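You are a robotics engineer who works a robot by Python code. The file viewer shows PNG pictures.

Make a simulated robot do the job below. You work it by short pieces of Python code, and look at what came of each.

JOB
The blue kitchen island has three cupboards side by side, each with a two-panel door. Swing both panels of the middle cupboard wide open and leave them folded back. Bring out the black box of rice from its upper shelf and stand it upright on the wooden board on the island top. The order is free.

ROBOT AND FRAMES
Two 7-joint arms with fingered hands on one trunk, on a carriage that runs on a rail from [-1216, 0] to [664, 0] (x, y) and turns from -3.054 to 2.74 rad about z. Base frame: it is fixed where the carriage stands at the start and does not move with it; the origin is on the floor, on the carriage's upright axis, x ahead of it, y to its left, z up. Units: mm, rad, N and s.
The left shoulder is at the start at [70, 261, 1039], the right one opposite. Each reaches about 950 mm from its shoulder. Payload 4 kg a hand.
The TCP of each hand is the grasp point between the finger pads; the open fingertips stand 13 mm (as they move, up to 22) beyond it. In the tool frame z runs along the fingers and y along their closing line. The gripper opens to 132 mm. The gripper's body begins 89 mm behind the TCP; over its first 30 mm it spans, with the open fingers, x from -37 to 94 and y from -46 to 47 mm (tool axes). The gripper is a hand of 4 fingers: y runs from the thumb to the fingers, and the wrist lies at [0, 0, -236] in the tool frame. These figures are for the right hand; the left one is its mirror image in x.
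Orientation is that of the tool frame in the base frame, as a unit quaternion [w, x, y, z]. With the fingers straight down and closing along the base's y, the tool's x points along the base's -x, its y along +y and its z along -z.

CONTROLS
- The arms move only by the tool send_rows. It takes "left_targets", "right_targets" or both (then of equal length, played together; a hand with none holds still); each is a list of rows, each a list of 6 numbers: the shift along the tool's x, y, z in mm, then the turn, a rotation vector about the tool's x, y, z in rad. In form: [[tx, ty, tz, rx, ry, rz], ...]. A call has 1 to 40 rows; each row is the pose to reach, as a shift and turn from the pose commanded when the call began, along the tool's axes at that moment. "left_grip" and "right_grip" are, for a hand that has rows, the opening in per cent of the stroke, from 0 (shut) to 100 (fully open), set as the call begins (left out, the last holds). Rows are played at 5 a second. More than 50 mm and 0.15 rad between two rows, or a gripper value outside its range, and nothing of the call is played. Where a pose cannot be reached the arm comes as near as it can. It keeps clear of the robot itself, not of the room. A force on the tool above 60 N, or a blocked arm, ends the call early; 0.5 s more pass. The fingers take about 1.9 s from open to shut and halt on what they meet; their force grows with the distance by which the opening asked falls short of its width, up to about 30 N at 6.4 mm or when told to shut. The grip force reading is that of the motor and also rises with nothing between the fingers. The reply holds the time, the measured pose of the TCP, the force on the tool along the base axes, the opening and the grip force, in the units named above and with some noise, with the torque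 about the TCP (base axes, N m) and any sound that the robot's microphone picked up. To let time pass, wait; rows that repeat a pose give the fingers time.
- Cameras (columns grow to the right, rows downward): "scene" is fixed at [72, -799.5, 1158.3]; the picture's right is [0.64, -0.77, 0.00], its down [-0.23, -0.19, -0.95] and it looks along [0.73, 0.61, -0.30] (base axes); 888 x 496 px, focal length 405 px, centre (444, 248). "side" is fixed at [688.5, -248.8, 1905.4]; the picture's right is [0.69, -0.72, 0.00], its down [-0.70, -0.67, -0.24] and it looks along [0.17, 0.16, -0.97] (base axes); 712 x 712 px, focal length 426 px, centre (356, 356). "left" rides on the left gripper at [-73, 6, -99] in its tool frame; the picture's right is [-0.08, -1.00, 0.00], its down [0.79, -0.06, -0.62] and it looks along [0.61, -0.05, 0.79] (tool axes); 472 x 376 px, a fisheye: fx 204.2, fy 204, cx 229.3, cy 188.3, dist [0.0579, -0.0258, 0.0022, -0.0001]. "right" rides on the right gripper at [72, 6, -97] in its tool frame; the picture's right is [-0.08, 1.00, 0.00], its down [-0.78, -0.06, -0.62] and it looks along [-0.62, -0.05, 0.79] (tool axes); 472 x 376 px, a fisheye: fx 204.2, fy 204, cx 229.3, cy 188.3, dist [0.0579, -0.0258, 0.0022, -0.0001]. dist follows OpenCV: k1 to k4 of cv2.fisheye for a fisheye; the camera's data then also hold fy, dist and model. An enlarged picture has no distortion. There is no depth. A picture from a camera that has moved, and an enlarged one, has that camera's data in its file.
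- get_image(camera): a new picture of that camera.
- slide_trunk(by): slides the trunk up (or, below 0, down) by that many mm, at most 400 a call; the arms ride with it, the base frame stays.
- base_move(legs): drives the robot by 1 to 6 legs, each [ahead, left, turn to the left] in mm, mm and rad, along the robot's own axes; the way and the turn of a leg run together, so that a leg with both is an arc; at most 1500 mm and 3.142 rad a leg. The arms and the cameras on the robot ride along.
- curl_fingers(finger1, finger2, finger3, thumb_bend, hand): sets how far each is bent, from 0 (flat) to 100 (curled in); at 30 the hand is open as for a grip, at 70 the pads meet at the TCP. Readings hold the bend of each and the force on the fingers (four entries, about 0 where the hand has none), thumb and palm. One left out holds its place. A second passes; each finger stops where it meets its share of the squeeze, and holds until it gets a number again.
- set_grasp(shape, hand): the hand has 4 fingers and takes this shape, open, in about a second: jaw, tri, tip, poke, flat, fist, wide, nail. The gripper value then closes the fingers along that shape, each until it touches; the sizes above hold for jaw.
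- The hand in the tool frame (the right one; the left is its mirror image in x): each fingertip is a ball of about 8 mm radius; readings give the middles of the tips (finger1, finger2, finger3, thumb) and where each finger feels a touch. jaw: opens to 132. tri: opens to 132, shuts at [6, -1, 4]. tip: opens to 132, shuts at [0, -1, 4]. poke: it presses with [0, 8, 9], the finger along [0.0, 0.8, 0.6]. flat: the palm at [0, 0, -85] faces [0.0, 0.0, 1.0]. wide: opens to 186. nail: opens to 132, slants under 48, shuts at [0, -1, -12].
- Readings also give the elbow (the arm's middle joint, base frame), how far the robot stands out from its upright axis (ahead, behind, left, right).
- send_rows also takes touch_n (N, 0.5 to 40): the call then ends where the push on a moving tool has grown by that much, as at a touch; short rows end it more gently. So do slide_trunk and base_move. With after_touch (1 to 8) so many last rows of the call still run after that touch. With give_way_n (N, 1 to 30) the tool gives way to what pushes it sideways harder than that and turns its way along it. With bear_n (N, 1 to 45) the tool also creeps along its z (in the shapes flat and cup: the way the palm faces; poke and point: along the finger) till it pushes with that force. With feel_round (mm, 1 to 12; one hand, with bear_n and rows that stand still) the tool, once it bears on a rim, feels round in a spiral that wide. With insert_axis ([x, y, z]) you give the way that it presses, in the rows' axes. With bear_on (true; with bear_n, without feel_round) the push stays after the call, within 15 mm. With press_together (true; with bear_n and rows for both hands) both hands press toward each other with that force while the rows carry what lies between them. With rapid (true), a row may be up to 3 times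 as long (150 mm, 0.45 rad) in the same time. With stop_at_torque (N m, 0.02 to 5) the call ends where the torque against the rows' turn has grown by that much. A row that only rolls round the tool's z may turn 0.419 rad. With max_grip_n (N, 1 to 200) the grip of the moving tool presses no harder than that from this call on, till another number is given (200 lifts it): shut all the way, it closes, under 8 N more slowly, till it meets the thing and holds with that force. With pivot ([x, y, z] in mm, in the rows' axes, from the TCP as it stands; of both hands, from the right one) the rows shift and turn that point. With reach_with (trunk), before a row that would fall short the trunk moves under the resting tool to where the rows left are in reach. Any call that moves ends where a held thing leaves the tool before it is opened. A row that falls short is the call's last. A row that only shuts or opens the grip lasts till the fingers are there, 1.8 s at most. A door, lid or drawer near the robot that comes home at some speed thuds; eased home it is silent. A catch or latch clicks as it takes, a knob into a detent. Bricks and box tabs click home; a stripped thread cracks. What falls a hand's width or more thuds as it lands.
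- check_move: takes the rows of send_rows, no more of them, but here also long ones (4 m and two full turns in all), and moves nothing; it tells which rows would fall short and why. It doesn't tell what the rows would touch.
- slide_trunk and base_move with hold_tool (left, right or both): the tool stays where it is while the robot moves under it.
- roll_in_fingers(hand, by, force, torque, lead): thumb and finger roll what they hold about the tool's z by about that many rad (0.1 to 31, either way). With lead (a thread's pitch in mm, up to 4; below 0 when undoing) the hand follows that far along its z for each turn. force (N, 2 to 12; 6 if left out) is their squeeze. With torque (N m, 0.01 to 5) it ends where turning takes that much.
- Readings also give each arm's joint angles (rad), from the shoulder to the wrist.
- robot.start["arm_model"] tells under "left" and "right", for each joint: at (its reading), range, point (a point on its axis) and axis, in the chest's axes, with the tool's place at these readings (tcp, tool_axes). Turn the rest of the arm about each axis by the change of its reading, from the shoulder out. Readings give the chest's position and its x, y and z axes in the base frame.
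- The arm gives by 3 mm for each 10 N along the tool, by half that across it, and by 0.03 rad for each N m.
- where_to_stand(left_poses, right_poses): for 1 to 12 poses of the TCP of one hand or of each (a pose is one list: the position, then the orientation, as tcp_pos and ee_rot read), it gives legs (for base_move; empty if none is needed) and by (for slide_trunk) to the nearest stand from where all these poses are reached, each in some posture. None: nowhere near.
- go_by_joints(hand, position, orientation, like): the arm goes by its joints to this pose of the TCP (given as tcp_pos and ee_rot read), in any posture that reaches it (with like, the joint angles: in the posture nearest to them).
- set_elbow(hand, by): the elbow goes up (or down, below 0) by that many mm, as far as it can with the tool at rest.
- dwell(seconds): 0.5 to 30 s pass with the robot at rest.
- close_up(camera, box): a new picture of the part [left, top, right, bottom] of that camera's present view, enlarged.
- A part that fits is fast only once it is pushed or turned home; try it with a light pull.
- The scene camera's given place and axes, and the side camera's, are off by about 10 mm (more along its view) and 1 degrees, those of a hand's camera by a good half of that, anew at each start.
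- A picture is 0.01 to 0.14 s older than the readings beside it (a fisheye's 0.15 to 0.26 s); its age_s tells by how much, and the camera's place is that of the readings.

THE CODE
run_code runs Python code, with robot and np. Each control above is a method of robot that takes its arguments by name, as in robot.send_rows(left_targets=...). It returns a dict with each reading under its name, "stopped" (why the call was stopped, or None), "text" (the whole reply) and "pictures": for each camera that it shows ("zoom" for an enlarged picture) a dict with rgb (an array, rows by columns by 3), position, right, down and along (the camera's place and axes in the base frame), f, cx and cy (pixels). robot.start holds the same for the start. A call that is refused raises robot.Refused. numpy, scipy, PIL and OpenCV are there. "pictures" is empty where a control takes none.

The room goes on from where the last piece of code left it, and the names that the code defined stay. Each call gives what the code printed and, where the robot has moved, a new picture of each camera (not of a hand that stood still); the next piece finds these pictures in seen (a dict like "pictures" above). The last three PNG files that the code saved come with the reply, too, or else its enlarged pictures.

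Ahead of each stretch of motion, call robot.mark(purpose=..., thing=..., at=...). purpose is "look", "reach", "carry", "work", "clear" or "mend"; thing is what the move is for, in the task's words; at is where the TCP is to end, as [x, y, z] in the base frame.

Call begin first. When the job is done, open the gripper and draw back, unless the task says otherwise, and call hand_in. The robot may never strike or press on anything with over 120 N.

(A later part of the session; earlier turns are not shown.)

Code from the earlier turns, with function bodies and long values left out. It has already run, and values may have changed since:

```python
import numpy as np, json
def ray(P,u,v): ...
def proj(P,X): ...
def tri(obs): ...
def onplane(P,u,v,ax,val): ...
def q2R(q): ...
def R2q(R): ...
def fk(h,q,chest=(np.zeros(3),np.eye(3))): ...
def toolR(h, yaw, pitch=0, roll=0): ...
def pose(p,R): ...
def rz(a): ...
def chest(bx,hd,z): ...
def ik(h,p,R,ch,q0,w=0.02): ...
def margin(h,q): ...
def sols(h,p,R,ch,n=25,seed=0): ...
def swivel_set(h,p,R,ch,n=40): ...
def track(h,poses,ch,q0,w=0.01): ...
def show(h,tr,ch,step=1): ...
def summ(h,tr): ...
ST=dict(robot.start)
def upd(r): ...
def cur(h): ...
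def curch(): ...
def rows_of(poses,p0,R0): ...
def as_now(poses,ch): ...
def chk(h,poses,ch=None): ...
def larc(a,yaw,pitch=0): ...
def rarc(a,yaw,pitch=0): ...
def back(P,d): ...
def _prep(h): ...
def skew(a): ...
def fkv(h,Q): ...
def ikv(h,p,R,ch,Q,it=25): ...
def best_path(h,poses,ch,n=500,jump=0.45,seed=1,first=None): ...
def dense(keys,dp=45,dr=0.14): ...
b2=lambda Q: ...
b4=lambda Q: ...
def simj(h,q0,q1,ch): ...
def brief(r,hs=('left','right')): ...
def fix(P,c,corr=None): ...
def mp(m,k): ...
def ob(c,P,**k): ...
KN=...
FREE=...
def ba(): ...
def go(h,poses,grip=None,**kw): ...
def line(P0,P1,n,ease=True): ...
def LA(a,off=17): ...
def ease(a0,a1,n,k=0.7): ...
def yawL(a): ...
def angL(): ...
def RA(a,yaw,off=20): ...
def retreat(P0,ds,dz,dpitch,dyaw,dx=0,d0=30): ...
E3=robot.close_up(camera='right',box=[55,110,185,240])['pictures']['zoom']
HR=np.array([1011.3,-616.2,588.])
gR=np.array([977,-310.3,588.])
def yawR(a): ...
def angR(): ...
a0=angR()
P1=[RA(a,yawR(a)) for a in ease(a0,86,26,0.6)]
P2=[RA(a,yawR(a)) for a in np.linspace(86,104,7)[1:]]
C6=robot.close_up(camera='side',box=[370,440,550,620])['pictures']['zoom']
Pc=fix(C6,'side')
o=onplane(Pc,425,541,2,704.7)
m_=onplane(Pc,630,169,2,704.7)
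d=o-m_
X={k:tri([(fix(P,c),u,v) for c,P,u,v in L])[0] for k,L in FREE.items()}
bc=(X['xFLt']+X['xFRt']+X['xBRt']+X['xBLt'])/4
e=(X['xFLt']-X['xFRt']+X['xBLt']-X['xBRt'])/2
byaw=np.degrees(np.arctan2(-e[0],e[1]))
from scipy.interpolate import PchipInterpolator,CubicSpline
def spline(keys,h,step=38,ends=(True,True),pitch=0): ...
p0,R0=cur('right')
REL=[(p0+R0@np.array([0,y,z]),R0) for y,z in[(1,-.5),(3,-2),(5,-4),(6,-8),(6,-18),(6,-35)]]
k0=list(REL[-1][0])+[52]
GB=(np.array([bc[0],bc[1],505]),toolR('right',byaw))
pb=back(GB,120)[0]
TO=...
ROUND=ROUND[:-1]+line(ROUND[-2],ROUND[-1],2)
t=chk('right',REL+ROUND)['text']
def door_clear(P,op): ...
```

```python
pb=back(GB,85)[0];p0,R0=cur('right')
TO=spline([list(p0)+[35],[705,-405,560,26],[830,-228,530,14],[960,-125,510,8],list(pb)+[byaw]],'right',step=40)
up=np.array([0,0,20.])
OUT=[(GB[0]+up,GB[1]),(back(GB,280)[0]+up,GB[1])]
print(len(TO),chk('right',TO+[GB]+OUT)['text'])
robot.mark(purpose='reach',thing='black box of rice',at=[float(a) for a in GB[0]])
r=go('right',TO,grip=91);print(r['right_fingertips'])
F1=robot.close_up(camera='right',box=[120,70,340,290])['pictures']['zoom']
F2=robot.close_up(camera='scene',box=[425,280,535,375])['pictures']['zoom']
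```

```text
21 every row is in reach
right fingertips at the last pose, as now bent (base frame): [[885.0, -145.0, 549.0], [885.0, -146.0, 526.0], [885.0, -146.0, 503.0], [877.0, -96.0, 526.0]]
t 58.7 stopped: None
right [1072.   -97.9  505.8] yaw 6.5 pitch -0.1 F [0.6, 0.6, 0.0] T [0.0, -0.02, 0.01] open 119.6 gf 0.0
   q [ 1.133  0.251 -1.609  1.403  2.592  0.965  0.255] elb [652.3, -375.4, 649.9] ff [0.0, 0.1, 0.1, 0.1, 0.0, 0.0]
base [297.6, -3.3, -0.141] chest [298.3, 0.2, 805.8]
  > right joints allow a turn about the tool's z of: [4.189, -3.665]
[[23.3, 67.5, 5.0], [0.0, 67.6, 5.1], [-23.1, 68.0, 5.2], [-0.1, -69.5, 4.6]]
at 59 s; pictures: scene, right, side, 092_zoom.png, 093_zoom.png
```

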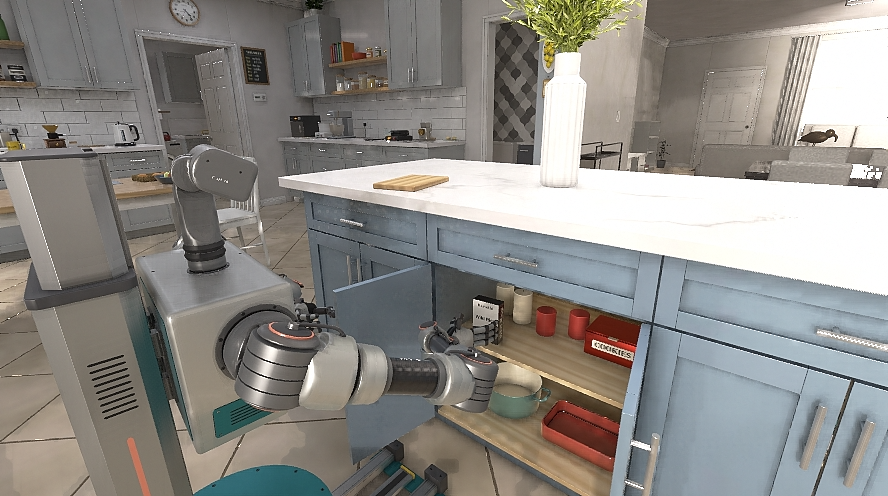

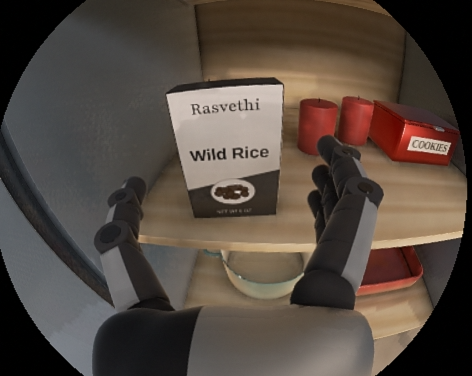

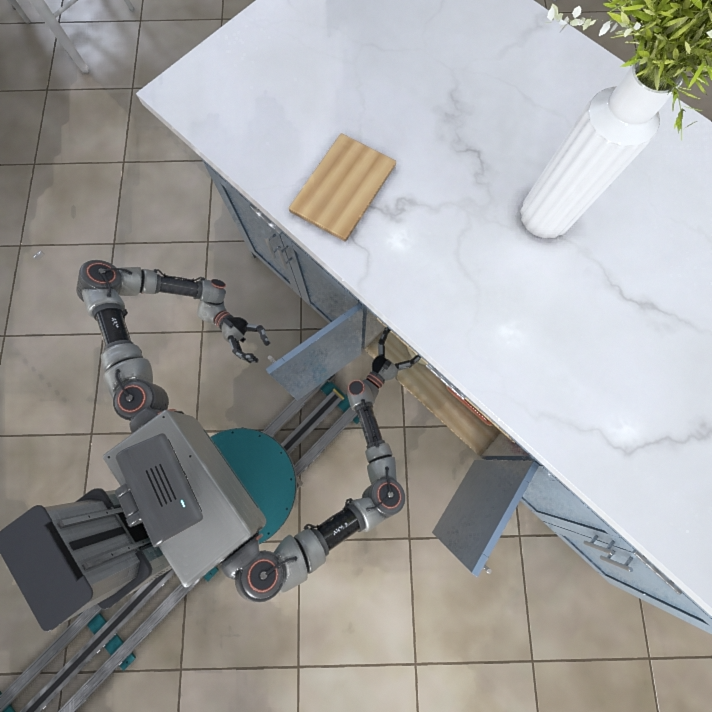

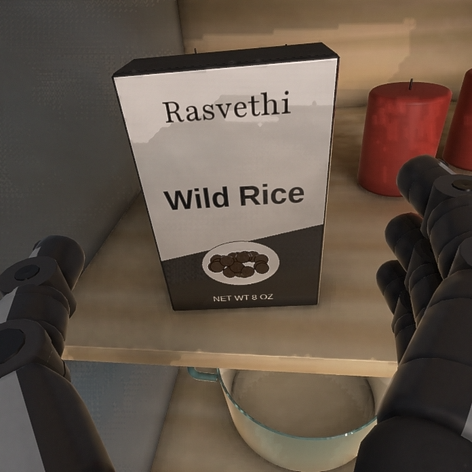

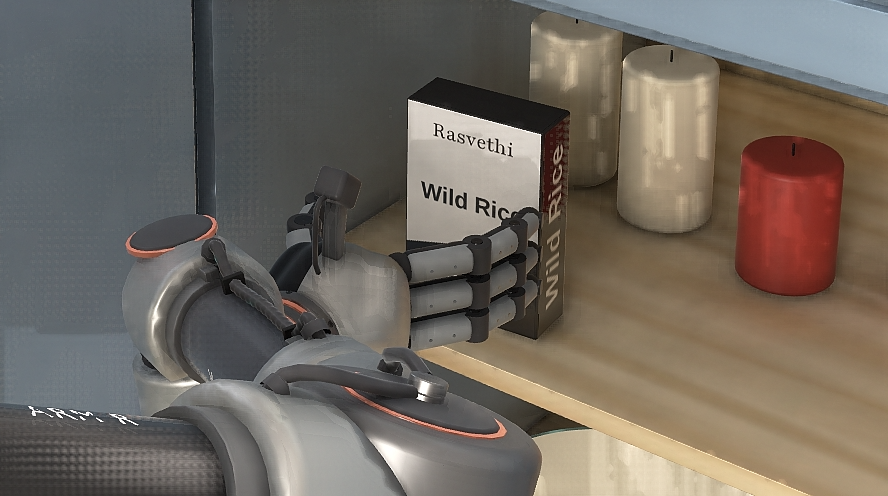

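```python
for k,uv in dict(xFLt=(112,76),xFRt=(338,57),xBRt=(321,42),xBLt=(134,59),xFLb=(173,310),xFRb=(318,305)).items(): FREE[k].append(('right',F1,*uv))
pR,RR=cur('right');ft=[pR+RR@np.array(t) for t in ST['right_fingertips']]
print('raw',[proj(F1,t).round() for t in ft]);print('fixed',[proj(fix(F1,'right'),t).round() for t in ft])
for t,uv in zip(ft,[(421,180),(405,233),(394,277),(60,257)]):KN.append(('right',F1,t,uv))
M=ba()
print('fixed',[proj(fix(F1,'right'),t).round() for t in ft])
X={k:tri([(fix(P,c),u,v) for c,P,u,v in L])[0] for k,L in FREE.items()}
bc=(X['xFLt']+X['xFRt']+X['xBRt']+X['xBLt'])/4;e=(X['xFLt']-X['xFRt']+X['xBLt']-X['xBRt'])/2;byaw=np.degrees(np.arctan2(-e[0],e[1]));print(bc,np.linalg.norm(e),byaw,RR.T@(bc-pR))
for k in['xFLt','xFRt','xFLb','xFRb','xBLt','xBRt']:
    Y=tri([(P,u,v) for c,P,u,v in FREE[k] if c=='right'])[0];print(k,RR.T@(X[k]-pR),'raw hand only',RR.T@(Y-pR))
```

```text
raw [array([439., 160.]), array([420., 224.]), array([406., 275.]), array([ 32., 250.])]
fixed [array([411., 177.]), array([398., 233.]), array([388., 278.]), array([ 52., 258.])]
scene [ 0.265  6.546 35.761  0.001  0.004  0.012]
side [-1.23  -0.006  8.619 -0.008 -0.005  0.003]
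left [ 3.97  -0.495 -2.344 -0.027 -0.018 -0.009]
right [ -3.374  -1.442 -15.619   0.006   0.006   0.005]
{'xh': (977.285, 1.514), 'xd': (1011.013, 1.664), 'ys': (-279.827, 0.763), 'hg': (29.61, 0.318), 'zt': (658.057, 1.027), 'zb': (520.388, 1.45), 'w': (337.001, 2.051), 'dt': (705.879, 1.573), 'db': (116.108, 4.447), 'yaw': (-0.002, 0.006), 'ps': (41.84, 0.613)} rms 0.7661039475432708 4.429178830752107
b1 [1011.54   300.288  936.403] [0.1, 0.1]
b2 [1048.639  137.711  935.806] [1.0, 1.0]
b3 [1298.222  194.887  937.346] [0.7, 0.7]
b4 [1261.722  356.531  938.7  ] [0.3, 0.3]
cc [977.731 869.93  917.633] [0.2, 0.2]
dL [ 985.519 -215.747  787.589] [1.3, 2.3, 1.7]
dR [ 984.157 -345.126  790.067] [1.4, 1.2, 0.6, 1.5]
xFLb [1129.184  -43.254  412.27 ] [0.5, 1.2, 1.4, 0.6]
xFRb [1136.547 -141.722  414.14 ] [0.7, 0.3, 0.7]
xFLt [1129.11   -43.306  559.709] [0.3, 1.3, 1.1, 0.1]
xFRt [1138.829 -140.481  560.028] [0.8, 0.8, 0.8, 0.5]
xBRt [1177.864 -136.958  560.029] [0.6, 0.6, 1.6, 0.5]
xBLt [1166.766  -40.411  560.655] [0.8, 0.8, 1.2, 0.4]
shelf [1093.52    40.033  414.225] [1.1, 0.8, 1.1, 1.6]
fixed [array([419., 178.]), array([405., 233.]), array([394., 278.]), array([ 60., 258.])]
[1153.142  -90.289  560.105] 97.41872803837713 6.133469531849574 [54.19   1.614 81.559]
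xFLt [ 53.824 -47.784  62.991] raw hand only [ 41.844 -46.022  69.766]
xFRt [54.136 49.866 61.664] raw hand only [41.493 50.564 70.956]
xFLb [-93.615 -47.839  62.862] raw hand only [-107.224  -48.042   72.299]
xFRb [-91.748  50.83   59.051] raw hand only [-103.563   50.908   67.409]
xBLt [ 54.716 -46.405 100.734] raw hand only [ 42.548 -44.235 106.313]
xBRt [ 54.082  50.778 100.847] raw hand only [ 41.466  51.075 108.952]
at 59 s; pictures: none, as the robot has not moved
```

```python
GB=(pR+RR@np.array([-1,2.5,77.5]),toolR('right',6.2))
robot.mark(purpose='reach',thing='black box of rice',at=[float(a) for a in GB[0]])
r=go('right',line(cur('right'),GB,6))
if not r['stopped'] and np.linalg.norm(r['right_force'])<2.5 and max(r['right_finger forces'])<1:
    r=upd(robot.send_rows(right_targets=[[0]*6],right_grip=0,max_grip_n=12));brief(r,['right']);print(r['right_fingertips'])
    print(r['text'])
G1=robot.close_up(camera='scene',box=[425,280,535,375])['pictures']['zoom']
```

```text
t 60.3 stopped: None
right [1148.2  -94.4  503.8] yaw 6.3 pitch -0.2 F [1.5, 1.2, 0.1] T [0.0, 0.02, 0.0] open 119.6 gf 0.0
   q [ 1.161  0.066 -1.569  0.986  2.529  0.742  0.365] elb [670.0, -308.0, 656.0] ff [0.0, 0.0, 0.0, 0.0, 0.0, 0.1]
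base [297.6, -3.3, -0.141] chest [298.4, 0.5, 802.6]
  > right joints allow a turn about the tool's z of: [4.363, -3.84]
t 61.8 stopped: None
right [1148.1  -94.3  504. ] yaw 6.5 pitch -0.0 F [0.7, 0.5, 0.6] T [0.06, 0.0, -0.06] open 93.2 gf 12.0
   q [ 1.161  0.066 -1.567  0.986  2.531  0.742  0.363] elb [670.0, -308.0, 656.0] ff [1.2, 1.0, 1.1, 0.0, 3.2, 0.1]
base [297.6, -3.3, -0.141] chest [298.4, 0.5, 802.6]
  > right joints allow a turn about the tool's z of: [4.363, -3.84]
[[23.2, 54.1, 5.5], [-0.4, 53.7, 4.3], [-22.9, 54.1, 5.3], [0.6, -61.3, 3.2]]
t: 61.8
left_tcp_pos: [711.0, 212.7, 568.3]
left_ee_rot: [0.514, 0.48, -0.45, 0.55]
left_force: [0.1, 0.3, 0.8]
left_mean force: [-0.06, 0.0, -0.09]
left_torque: [0.05, 0.02, -0.01]
left_opening: 45.6
left_gripper_force: 0.1
left_shape: jaw
left_bend: [56.0, 56.0, 56.0, 56.0]
left_finger forces: [0.1, 0.0, 0.0, 0.0, 0.1, 0.0]
left_fingertips: [[-23.8, 30.4, 4.6], [0.2, 31.1, 5.2], [22.7, 30.8, 4.2], [0.2, -32.8, 4.1]]
left_joint angles: [1.553, 1.447, -2.239, 1.92, -2.786, -1.073, 2.283]
left_elbow: [528.1, 601.1, 780.2]
right_tcp_pos: [1148.1, -94.3, 504.0]
right_ee_rot: [-0.04, 0.706, 0.04, 0.706]
right_force: [0.7, 0.5, 0.6]
right_mean force: [-0.06, -0.29, -0.15]
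right_torque: [0.06, 0.0, -0.06]
right_opening: 93.2
right_gripper_force: 12.0
right_shape: jaw
right_bend: [42.0, 42.0, 42.0, 40.0]
right_finger forces: [1.2, 1.0, 1.1, 0.0, 3.2, 0.1]
right_fingertips: [[23.2, 54.1, 5.5], [-0.4, 53.7, 4.3], [-22.9, 54.1, 5.3], [0.6, -61.3, 3.2]]
right_touch: [[23.5, 46.7, 4.9], [0.3, 46.9, 4.9], [-23.1, 46.9, 4.9], [0.2, -53.4, -17.4]]
right_joint angles: [1.161, 0.066, -1.567, 0.986, 2.531, 0.742, 0.363]
right_elbow: [670.0, -308.0, 656.0]
right joints allow a turn about the tool's z of: [4.363, -3.84]
trunk travel left (down, up): [-282.0, 658.0]
robot x, y, heading: [297.6, -3.3, -0.141]
stands out: [884.0, 1725.0, 698.0, 362.0]
chest position: [298.4, 0.5, 802.6]
chest axes: [[0.9901, -0.1403, 0.0], [0.1403, 0.9901, 0.0], [0.0, 0.0, 1.0]]
at 62 s; pictures: scene, right, side, 097_zoom.png
```

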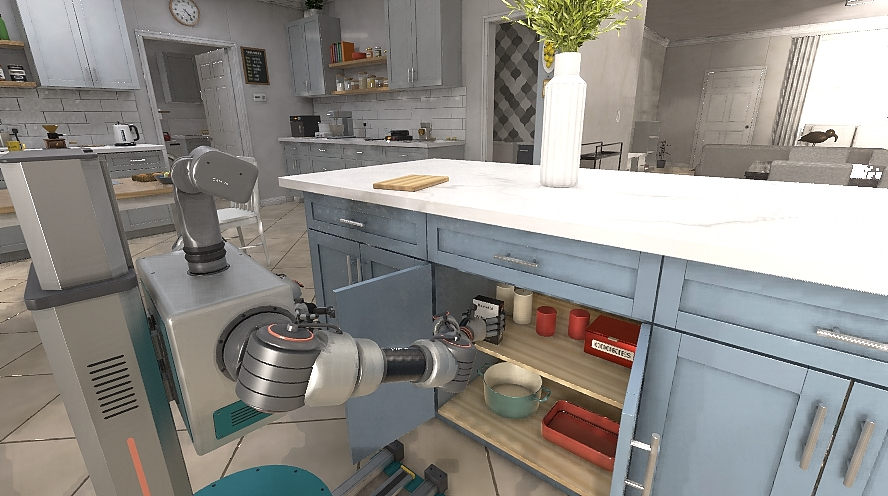

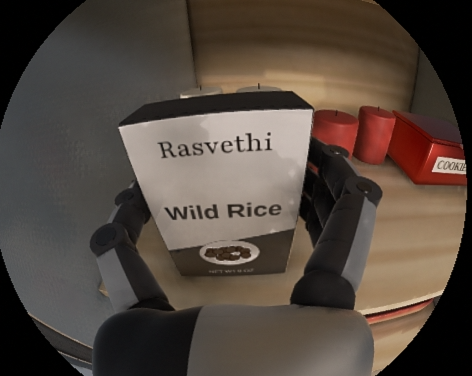

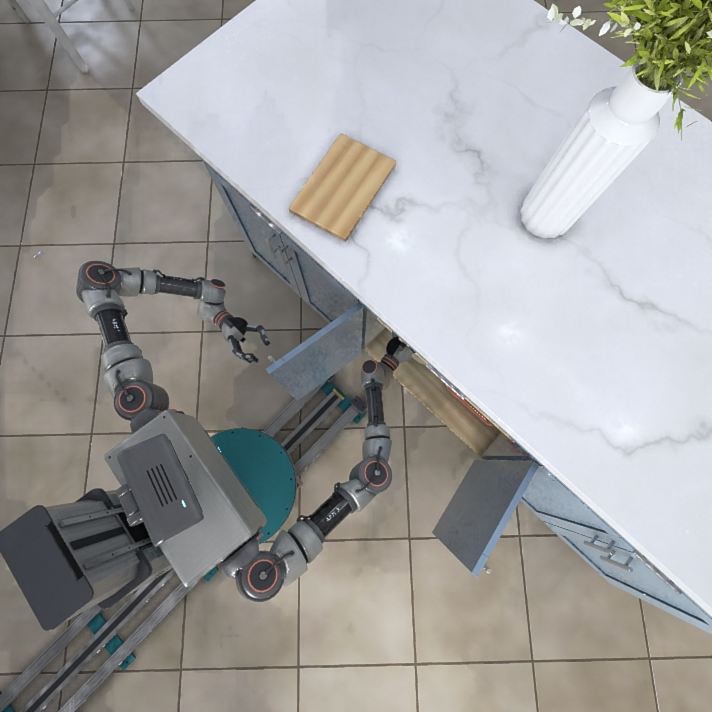

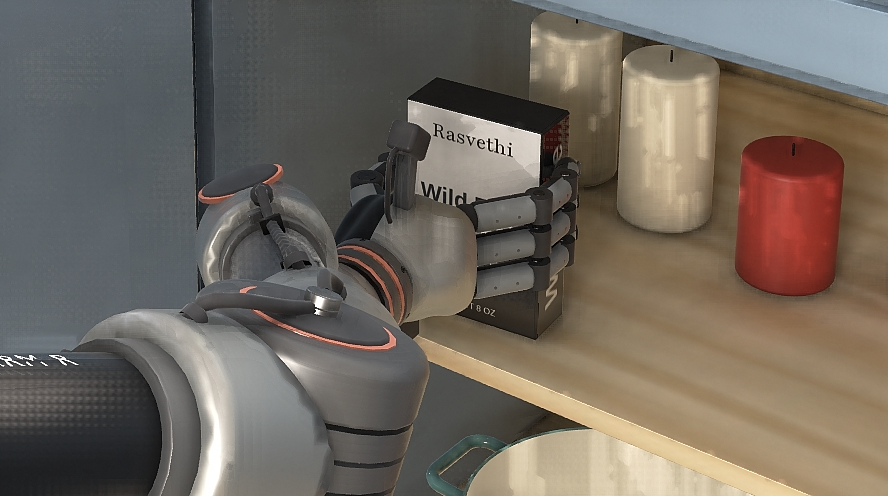

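```python
r=upd(robot.dwell(seconds=0.5));print(r['right_finger forces'],r['right_touch'],r['right_fingertips'],r['right_gripper_force'],r['right_opening'],r['right_mean force'])
BOARD=(X['b1']+X['b2']+X['b3']+X['b4'])/4;print('board',BOARD)
pG,RG=cur('right');hgt=pG[2]-413.5;print('tcp over box bottom',hgt)
def moved(P,ch0,ch1): return (ch1[0]+ch1[1]@ch0[1].T@(P[0]-ch0[0]),ch1[1]@ch0[1].T@P[1])
OUT=spline([list(pG+[0,0,18])+[6.5],[1060,-104,526,6.5],[950,-112,535,8],[890,-112,600,12],[880,-100,690,14]],'right')
print(chk('right',OUT)['text'])
for bx,hd,z in[(300,12,1200),(340,12,1200),(340,5,1200),(380,0,1200),(320,18,1200)]:
    ch=chest(bx,hd,z);P0=moved(OUT[-1],curch(),ch)
    PL=(np.array([BOARD[0]-3,BOARD[1]-3,BOARD[2]+hgt]),toolR('right',35))
    path=dense([P0,(PL[0]+[0,0,35],PL[1]),PL,back(PL,100)])
    t=robot.check_move(right_targets=rows_of(OUT[1::3]+[OUT[-1]]+as_now(path,ch),pG,RG))['text'].split('\n')[0]
    v,pa=best_path('right',path,ch,n=300,first=lambda Q:(Q[:,4]>1.5)&(np.abs(Q[:,6])<1.3))
    print((bx,hd,z),P0[0].round(),t[:150],v,pa if v<0 else (pa[-4].round(2),fk('right',pa[-4],ch)[2][3].round()))
```

```text
[4.8, 4.9, 4.1, 0.0, 14.7, 0.0] [[23.5, 46.8, 4.6], [0.2, 47.5, 5.2], [-23.3, 47.4, 4.6], [-0.3, -52.0, -16.7]] [[23.5, 53.2, 4.5], [-0.2, 53.6, 4.5], [-23.4, 53.1, 4.8], [0.2, -59.2, 3.6]] 12.8 92.4 [0.16, 0.57, 0.53]
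board [1155.031  247.354  937.064]
tcp over box bottom 90.5
right hand would fall short: row 11, 12, 13 (row 11: joint 5 at its end (1 is at the shoulder); short by 12.0 mm and 0.0 rad; another posture of the arm reaches the last pose; with reach_with the robot looks for a place from which the rows are in reach)
right fingertips at the last pose, as now bent (base frame): [[899.0, -150.0, 715.0], [899.0, -150.0, 692.0], [899.0, -150.0, 669.0], [871.0, -41.0, 692.0]]
(300, 12, 1200) [ 881.  105. 1087.] right hand would fall short: row 4, 5, 6, 7, 8, 9, 10, 11, 12, 13, 14, 15, 16 (row 4: joint 5 at its end (1 is at the shoulder); short by 12.0 mm and  -1 0
(340, 12, 1200) [ 921.  105. 1087.] right hand would fall short: row 4, 5, 6, 7, 8, 9, 10, 11, 12, 13, 14, 15, 16 (row 4: joint 5 at its end (1 is at the shoulder); short by 12.0 mm and  -1 0
(340, 5, 1200) [ 929.   34. 1087.] right hand would fall short: row 4, 5, 6, 7, 8, 9, 10, 11, 12, 13, 14, 15, 16 (row 4: joint 5 at its end (1 is at the shoulder); short by 12.0 mm and  -1 0
(380, 0, 1200) [ 970.  -18. 1087.] right hand would fall short: row 4, 5, 6, 7, 8, 9, 10, 11, 12, 13, 14, 15, 16, 17 (row 4: joint 5 at its end (1 is at the shoulder); short by 12.0 mm  -1 0
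(320, 18, 1200) [ 887.  165. 1087.] right hand would fall short: row 4, 5, 6, 7, 8, 9, 10, 11, 12, 13, 14, 15, 16 (row 4: joint 5 at its end (1 is at the shoulder); short by 12.0 mm and  -1 0
at 62 s; pictures: scene, right, side
```

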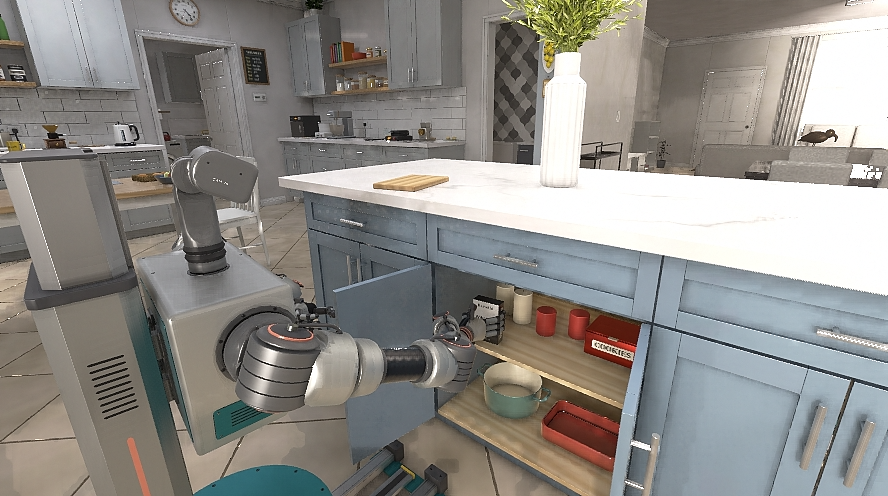

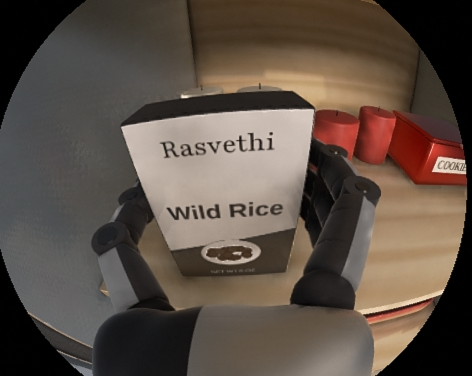

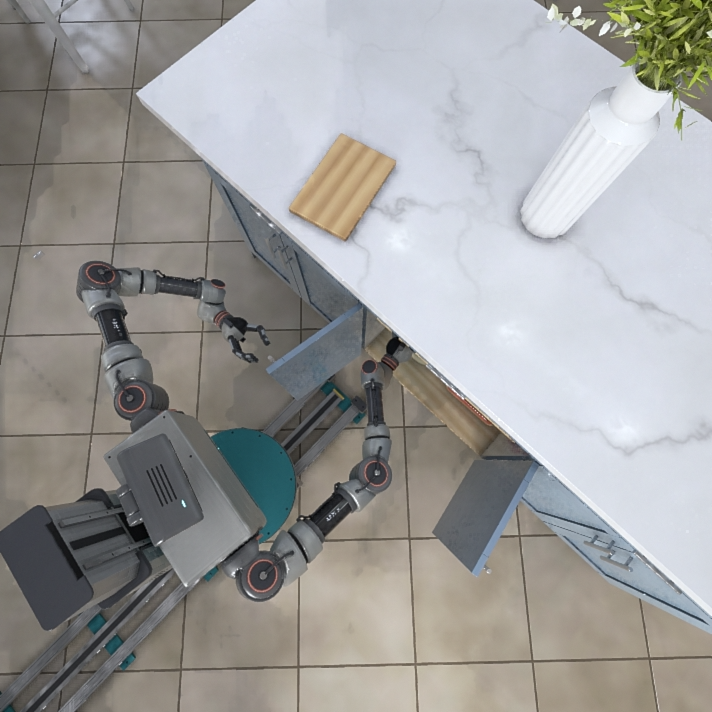

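```python
OUT=[(pG+[0,0,6],RG),(pG+[-4,-0.5,16],RG)]+spline([list(pG+[-4,-.5,16])+[6.5],[1110,-98.7,526,6.5],[1030,-108,529,6.5],[885,-122,538,7]],'right',step=36)
print(len(OUT),chk('right',OUT)['text'].split('\n')[0])
for bx,hd in[(380,20),(380,14),(410,12),(350,24)]:
  for yw in(14,28):
    ch=chest(bx,hd,802.6+527);P0=moved(OUT[-1],curch(),ch)
    PL=(np.array([BOARD[0]-4,BOARD[1]-2,BOARD[2]+hgt]),toolR('right',yw))
    path=dense([P0,(PL[0]+[0,0,35],PL[1]),(PL[0]-[0,0,8],PL[1]),(back(PL,130)[0]+[0,0,15],PL[1])])
    t=robot.check_move(right_targets=rows_of(OUT[1::3]+[OUT[-1]]+as_now(path,ch),pG,RG))['text'].split('\n')[0]
    v,pa=best_path('right',path,ch,n=300,first=lambda Q:(Q[:,4]>1.5)&(np.abs(Q[:,6])<1.3))
    print((bx,hd,yw),P0[0].round(),t[:150],v,pa if v<0 else (pa[-4].round(2),fk('right',pa[-4],ch)[2][3].round()))
```

```text
12 every row is in reach
(380, 20, 14) [ 955.  168. 1065.] every row is in reach 0.35 (array([ 0.79,  0.07, -1.  ,  1.23,  2.31,  0.99, -0.11]), array([ 795., -125., 1079.]))
(380, 20, 28) [ 955.  168. 1065.] every row is in reach 0.29 (array([ 0.69,  0.16, -0.84,  1.34,  2.38,  0.63, -0.26]), array([ 785., -167., 1057.]))
(380, 14, 14) [ 970.  107. 1065.] every row is in reach 0.34 (array([ 0.93, -0.06, -1.23,  1.04,  2.39,  1.  ,  0.05]), array([ 794., -114., 1118.]))
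(380, 14, 28) [ 970.  107. 1065.] every row is in reach 0.3 (array([ 0.79,  0.04, -0.97,  1.19,  2.35,  0.61, -0.15]), array([ 778., -160., 1080.]))
(410, 12, 14) [1003.   86. 1065.] every row is in reach 0.33 (array([ 0.94, -0.07, -1.32,  1.11,  2.43,  1.08,  0.05]), array([ 818., -122., 1119.]))
(410, 12, 28) [1003.   86. 1065.] every row is in reach 0.31 (array([ 0.75,  0.03, -1.  ,  1.26,  2.36,  0.65, -0.19]), array([ 791., -169., 1069.]))
(350, 24, 14) [ 912.  208. 1065.] every row is in reach 0.34 (array([ 0.74,  0.1 , -0.83,  1.22,  2.26,  0.9 , -0.16]), array([ 771., -116., 1069.]))
(350, 24, 28) [ 912.  208. 1065.] every row is in reach 0.28 (array([ 0.73,  0.24, -0.85,  1.31,  2.4 ,  0.64, -0.19]), array([ 786., -166., 1070.]))
at 62 s; pictures: scene, side
```

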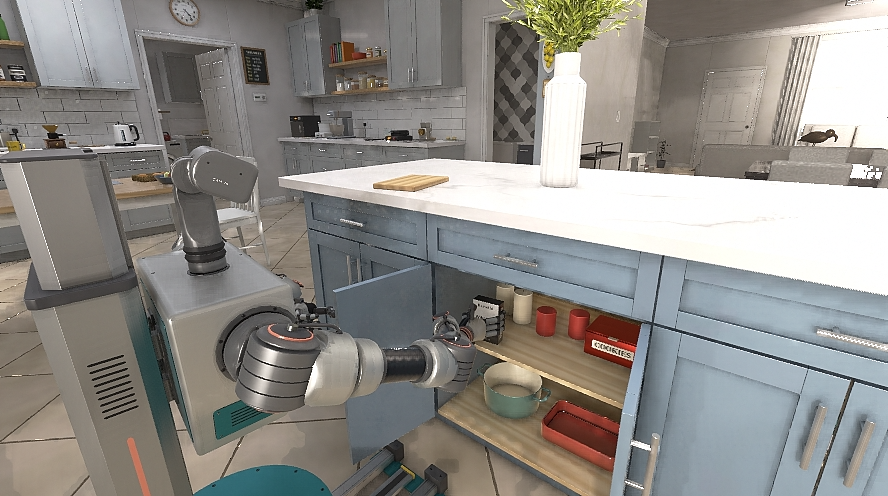

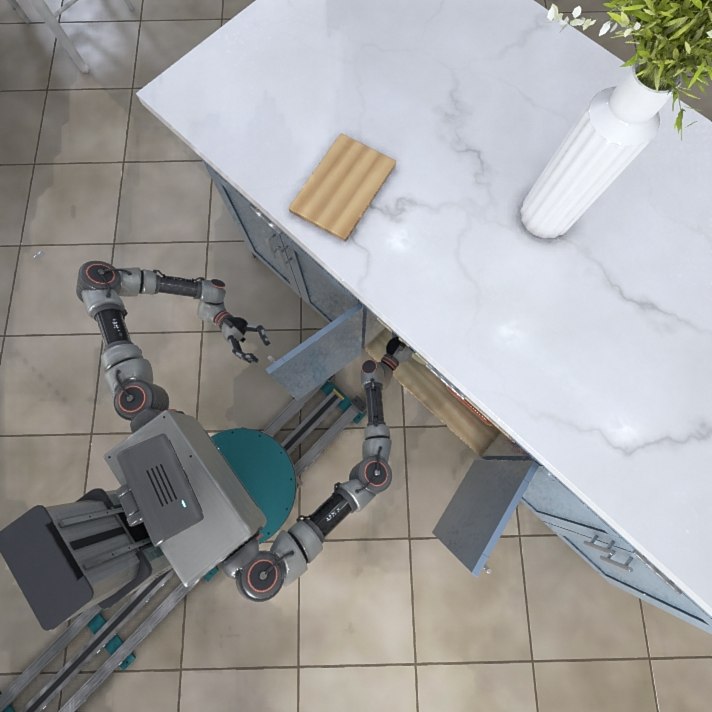

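```python
robot.mark(purpose='carry',thing='black box of rice',at=[float(BOARD[0]-4),float(BOARD[1]-2),float(BOARD[2]+hgt)])
r=go('right',OUT);print(r['right_touch'],r['right_fingertips'])
H1=robot.close_up(camera='side',box=[300,300,440,440])['pictures']['zoom']
H2=robot.close_up(camera='scene',box=[400,260,660,440])['pictures']['zoom']
```

```text
t 65.0 stopped: None
right [ 885.  -121.4  538.1] yaw 6.8 pitch 0.5 F [-0.1, -0.5, -2.8] T [-0.02, 0.02, -0.01] open 91.3 gf 11.8
   q [ 1.096  0.534 -1.693  2.136  2.594  1.389  0.073] elb [605.1, -470.1, 647.7] ff [5.0, 4.9, 4.3, 0.1, 14.0, 0.0]
base [297.6, -3.3, -0.141] chest [299.5, 0.1, 802.7]
  > right joints allow a turn about the tool's z of: [4.189, -3.491]
[[23.2, 47.4, 5.1], [0.0, 47.2, 4.6], [-22.9, 47.5, 5.3], [-0.1, -51.7, -16.4]] [[23.5, 53.2, 4.5], [-0.2, 53.6, 4.5], [-23.4, 53.1, 4.8], [-0.1, -59.5, 3.4]]
at 65 s; pictures: scene, right, side, 118_zoom.png, 119_zoom.png
```

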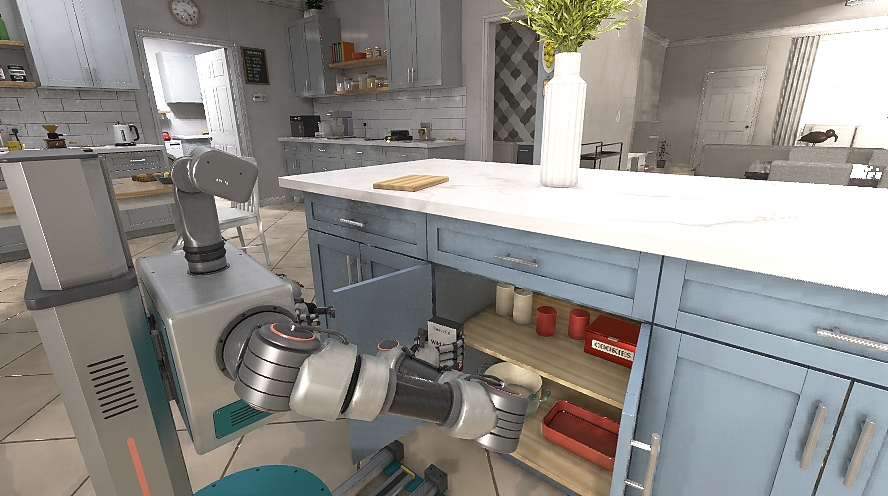

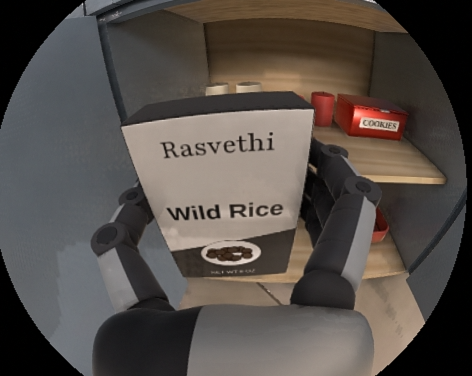

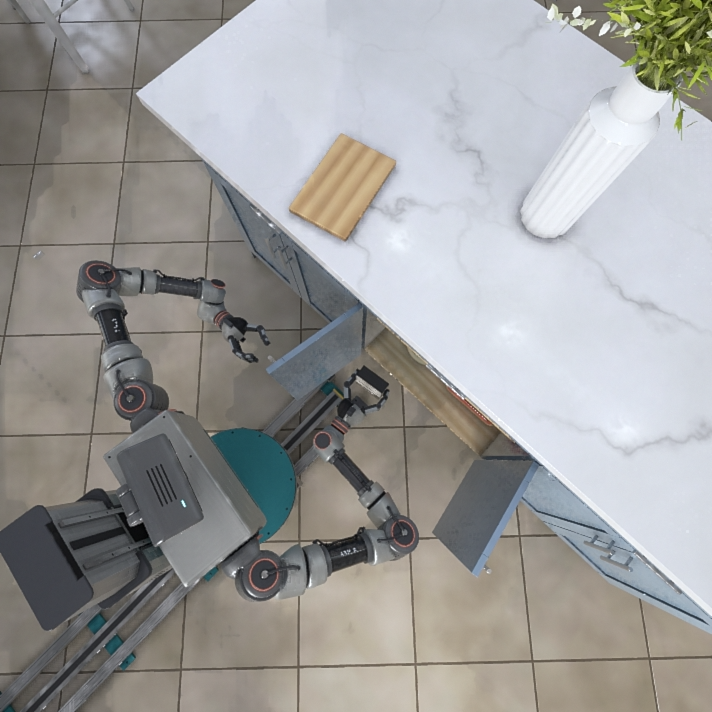

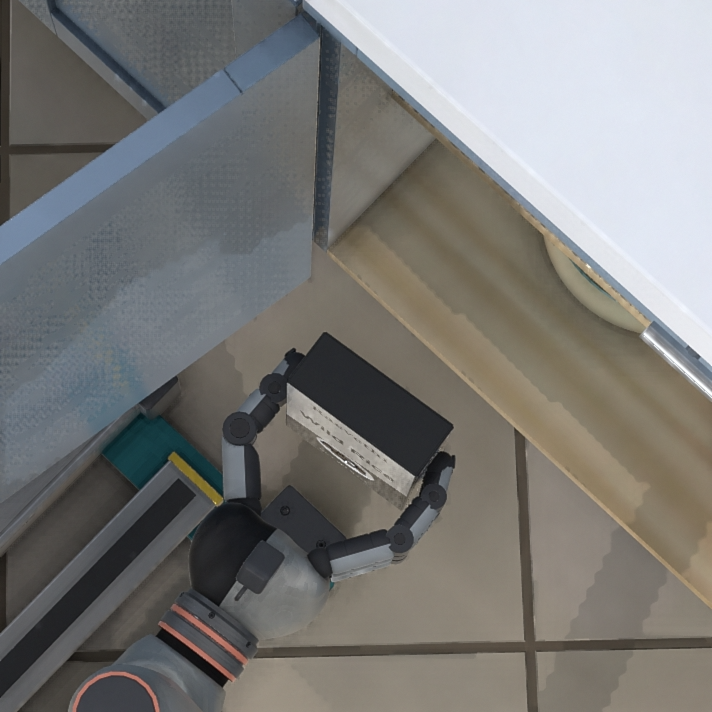

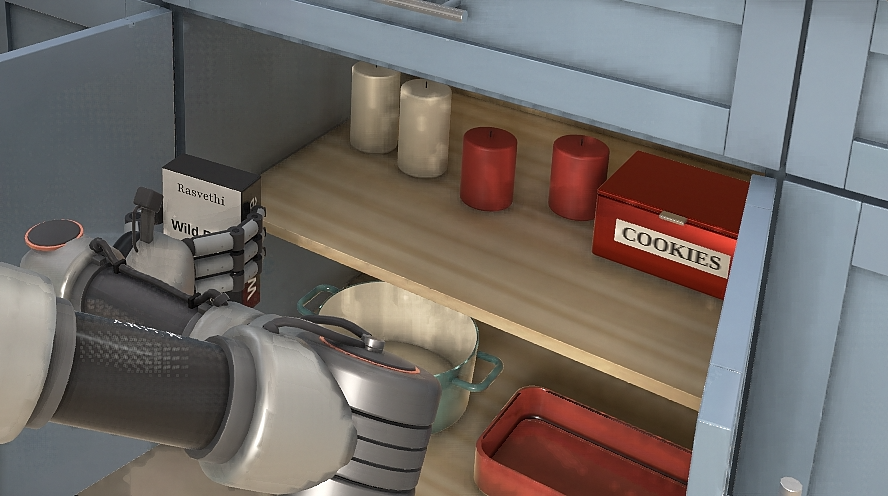

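```python
need=1066-ST['right_tcp_pos'][2]
r=upd(robot.slide_trunk(by=330.));brief(r,['right'])
if not r['stopped']:
    r=upd(robot.slide_trunk(by=float(1066-ST['right_tcp_pos'][2])));brief(r,['right'])
if not r['stopped']:
    r=upd(robot.base_move(legs=[[50,0,0.56]]));brief(r)
J1=robot.close_up(camera='side',box=[170,100,430,360])['pictures']['zoom']
J2=robot.close_up(camera='scene',box=[270,90,490,220])['pictures']['zoom']
```

```text
t 69.6 stopped: None
right [ 886.3 -120.3  869.1] yaw 7.0 pitch 0.4 F [0.3, 0.6, -2.3] T [-0.01, 0.0, -0.03] open 91.3 gf 11.7
   q [ 1.1    0.532 -1.695  2.138  2.595  1.391  0.073] elb [603.2, -471.0, 976.3] ff [4.8, 4.9, 4.3, 0.1, 14.0, 0.1]
base [297.6, -3.3, -0.141] chest [299.0, -0.8, 1132.1]
t 72.6 stopped: None
right [ 885.7 -121.2 1065.5] yaw 7.0 pitch 0.3 F [-0.2, -0.2, -2.8] T [0.01, -0.04, -0.01] open 91.3 gf 12.1
   q [ 1.1    0.532 -1.695  2.138  2.595  1.391  0.075] elb [601.1, -468.5, 1173.9] ff [4.9, 4.9, 4.3, 0.0, 14.1, 0.0]
base [297.7, -3.3, -0.141] chest [299.2, -0.1, 1329.9]
t 74.8 stopped: None
left [ 587.4  396.9 1095.6] yaw -54.4 pitch -7.7 F [-0.3, 0.1, -1.0] T [0.01, 0.01, 0.01] open 45.6 gf 0.1
   q [ 1.564  1.447 -2.25   1.922 -2.784 -1.073  2.283] elb [223.7, 630.8, 1309.9] ff [0.1, 0.0, 0.1, 0.0, 0.0, 0.1]
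right [ 911.1  204.3 1066.6] yaw 38.5 pitch 0.4 F [0.0, 0.6, -2.3] T [-0.01, -0.02, -0.01] open 91.3 gf 11.7
   q [ 1.1    0.532 -1.695  2.138  2.595  1.391  0.073] elb [853.9, -238.8, 1174.0] ff [5.0, 5.0, 4.1, 0.1, 14.0, 0.0]
base [346.6, -1.4, 0.408] chest [348.3, -0.3, 1329.3]
at 75 s; pictures: scene, right, left, side, 124_zoom.png, 125_zoom.png
```

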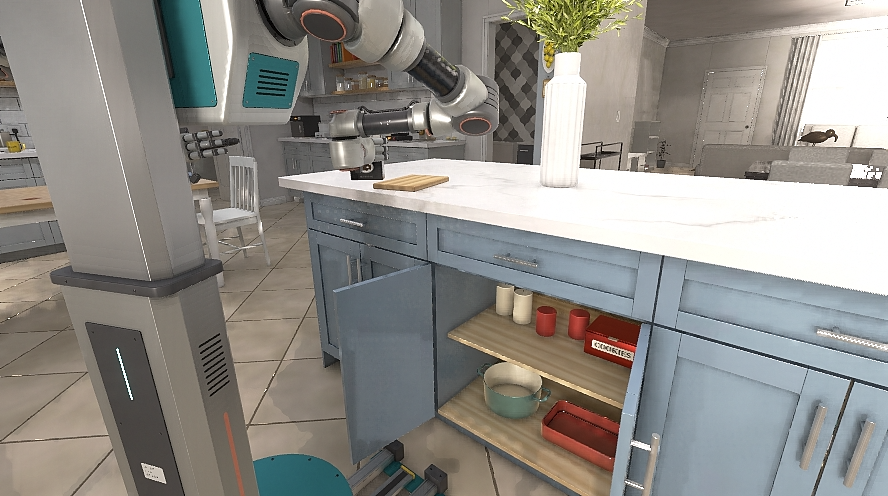

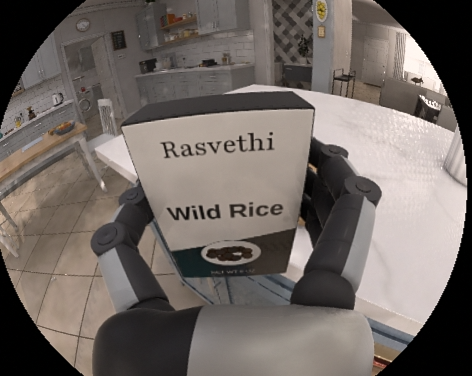

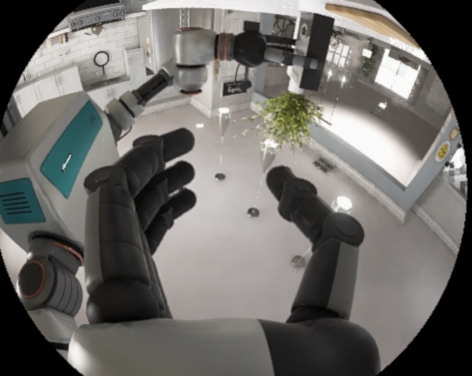

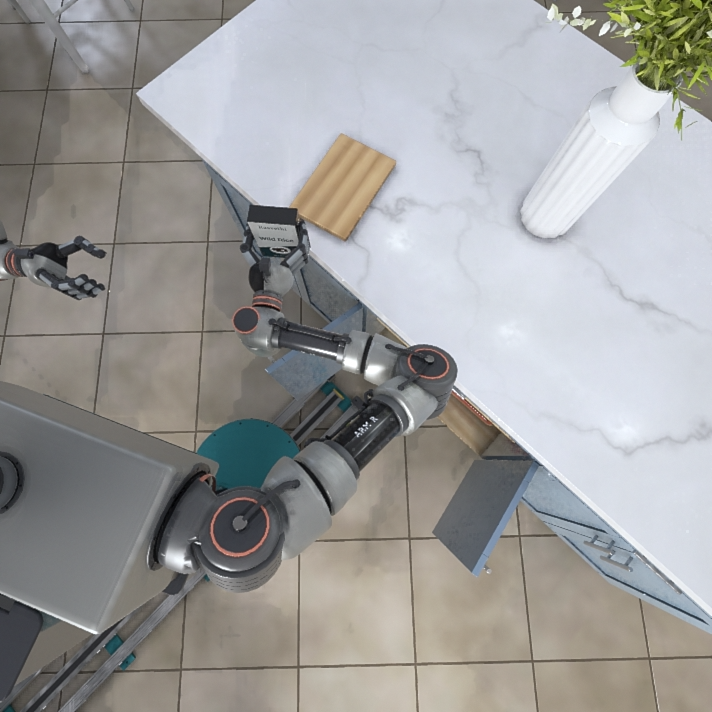

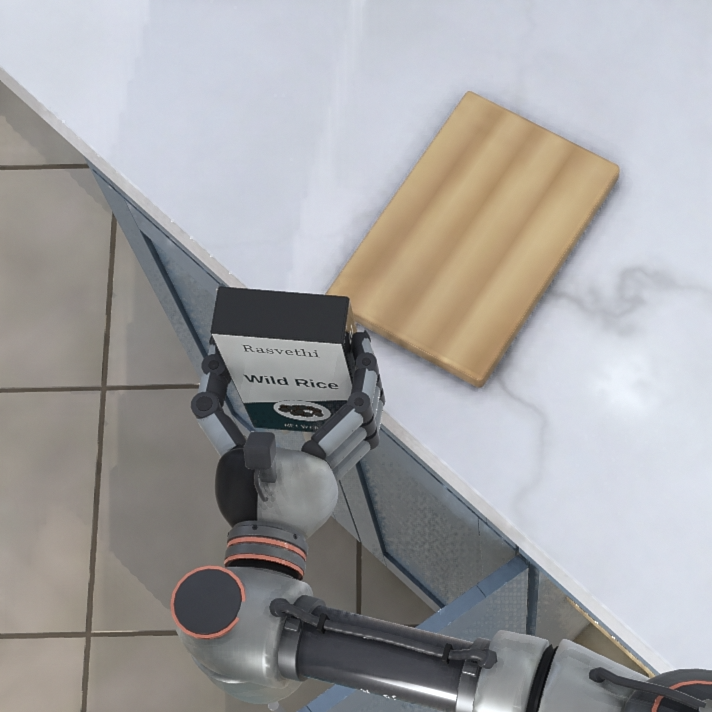

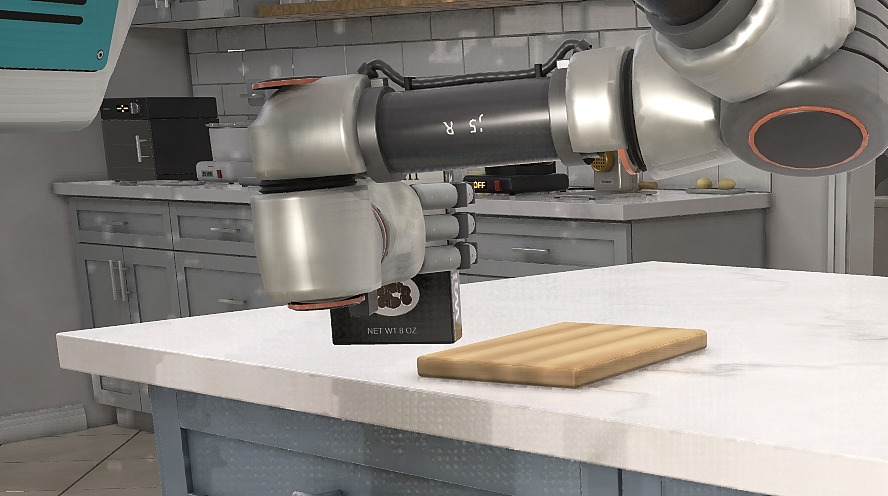

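```python
Pc=fix(J1,'side');pR,RR=cur('right')
top=np.mean([onplane(Pc,u,v,2,pR[2]+56) for u,v in[(217,288),(349,297),(346,343),(211,333)]],0);print('box top centre in tool',RR.T@(top-pR))
yw=22;Rp=toolR('right',yw);pp=BOARD+[0,0,hgt]-Rp[:,2]*4+Rp[:,1]*1.5
P=spline([list(pR)+[38.5],[1030,224,1064,31],[pp[0]-22,pp[1]-3,1052,23.5],[pp[0],pp[1],pp[2]+13,yw]],'right',step=34)
D=[(pp+[0,0,z],Rp) for z in np.arange(10,-13,-3.)]
print(len(P),chk('right',P+D)['text'].split('\n')[0])
robot.mark(purpose='carry',thing='black box of rice',at=[float(a) for a in pp])
r=go('right',P)
if not r['stopped'] and abs(r['right_force'][2]+2.4)<1.8:
    r=go('right',D,touch_n=2.5);print(r['right_touch'])
J3=robot.close_up(camera='scene',box=[350,120,470,200])['pictures']['zoom']
J4=robot.close_up(camera='side',box=[260,90,430,260])['pictures']['zoom']
```

```text
box top centre in tool [56.031  0.554  4.871]
10 every row is in reach
t 77.2 stopped: None
right [1151.3  246.  1039.5] yaw 22.2 pitch -0.0 F [-0.4, 0.0, -3.2] T [-0.06, 0.01, 0.0] open 91.2 gf 12.0
   q [ 1.15   0.283 -1.545  1.267  2.658  1.054  0.234] elb [853.8, -142.6, 1184.8] ff [4.9, 4.9, 4.3, 0.1, 14.1, 0.0]
base [346.7, -1.4, 0.408] chest [348.7, 0.3, 1331.6]
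  > right joints allow a turn about the tool's z of: [4.014, -3.491]
t 78.6 stopped: stopped in row 5 (right hand): the force on the tool changed by as much as was asked; the commanded pose now lies on the row's line, as far along as the tool got
right [1152.9  244.7 1034.4] yaw 21.9 pitch 0.1 F [-0.4, -0.6, -2.7] T [-0.01, 0.01, 0.02] open 91.2 gf 12.0
   q [ 1.138  0.276 -1.538  1.253  2.649  1.051  0.241] elb [855.9, -142.6, 1177.3] ff [5.0, 4.9, 4.3, 0.0, 14.2, 0.1]
base [346.7, -1.4, 0.408] chest [348.4, 0.3, 1331.6]
  > right joints allow a turn about the tool's z of: [4.014, -3.491]
  > stopped in row 5 (right hand): the force on the tool changed by as much as was asked; the commanded pose now lies on the row's line, as far along as the tool got
[[22.5, 46.8, 5.4], [-0.2, 47.1, 5.2], [-23.5, 47.4, 4.6], [0.9, -52.3, -17.0]]
at 79 s; pictures: scene, right, side, 130_zoom.png, 131_zoom.png
```

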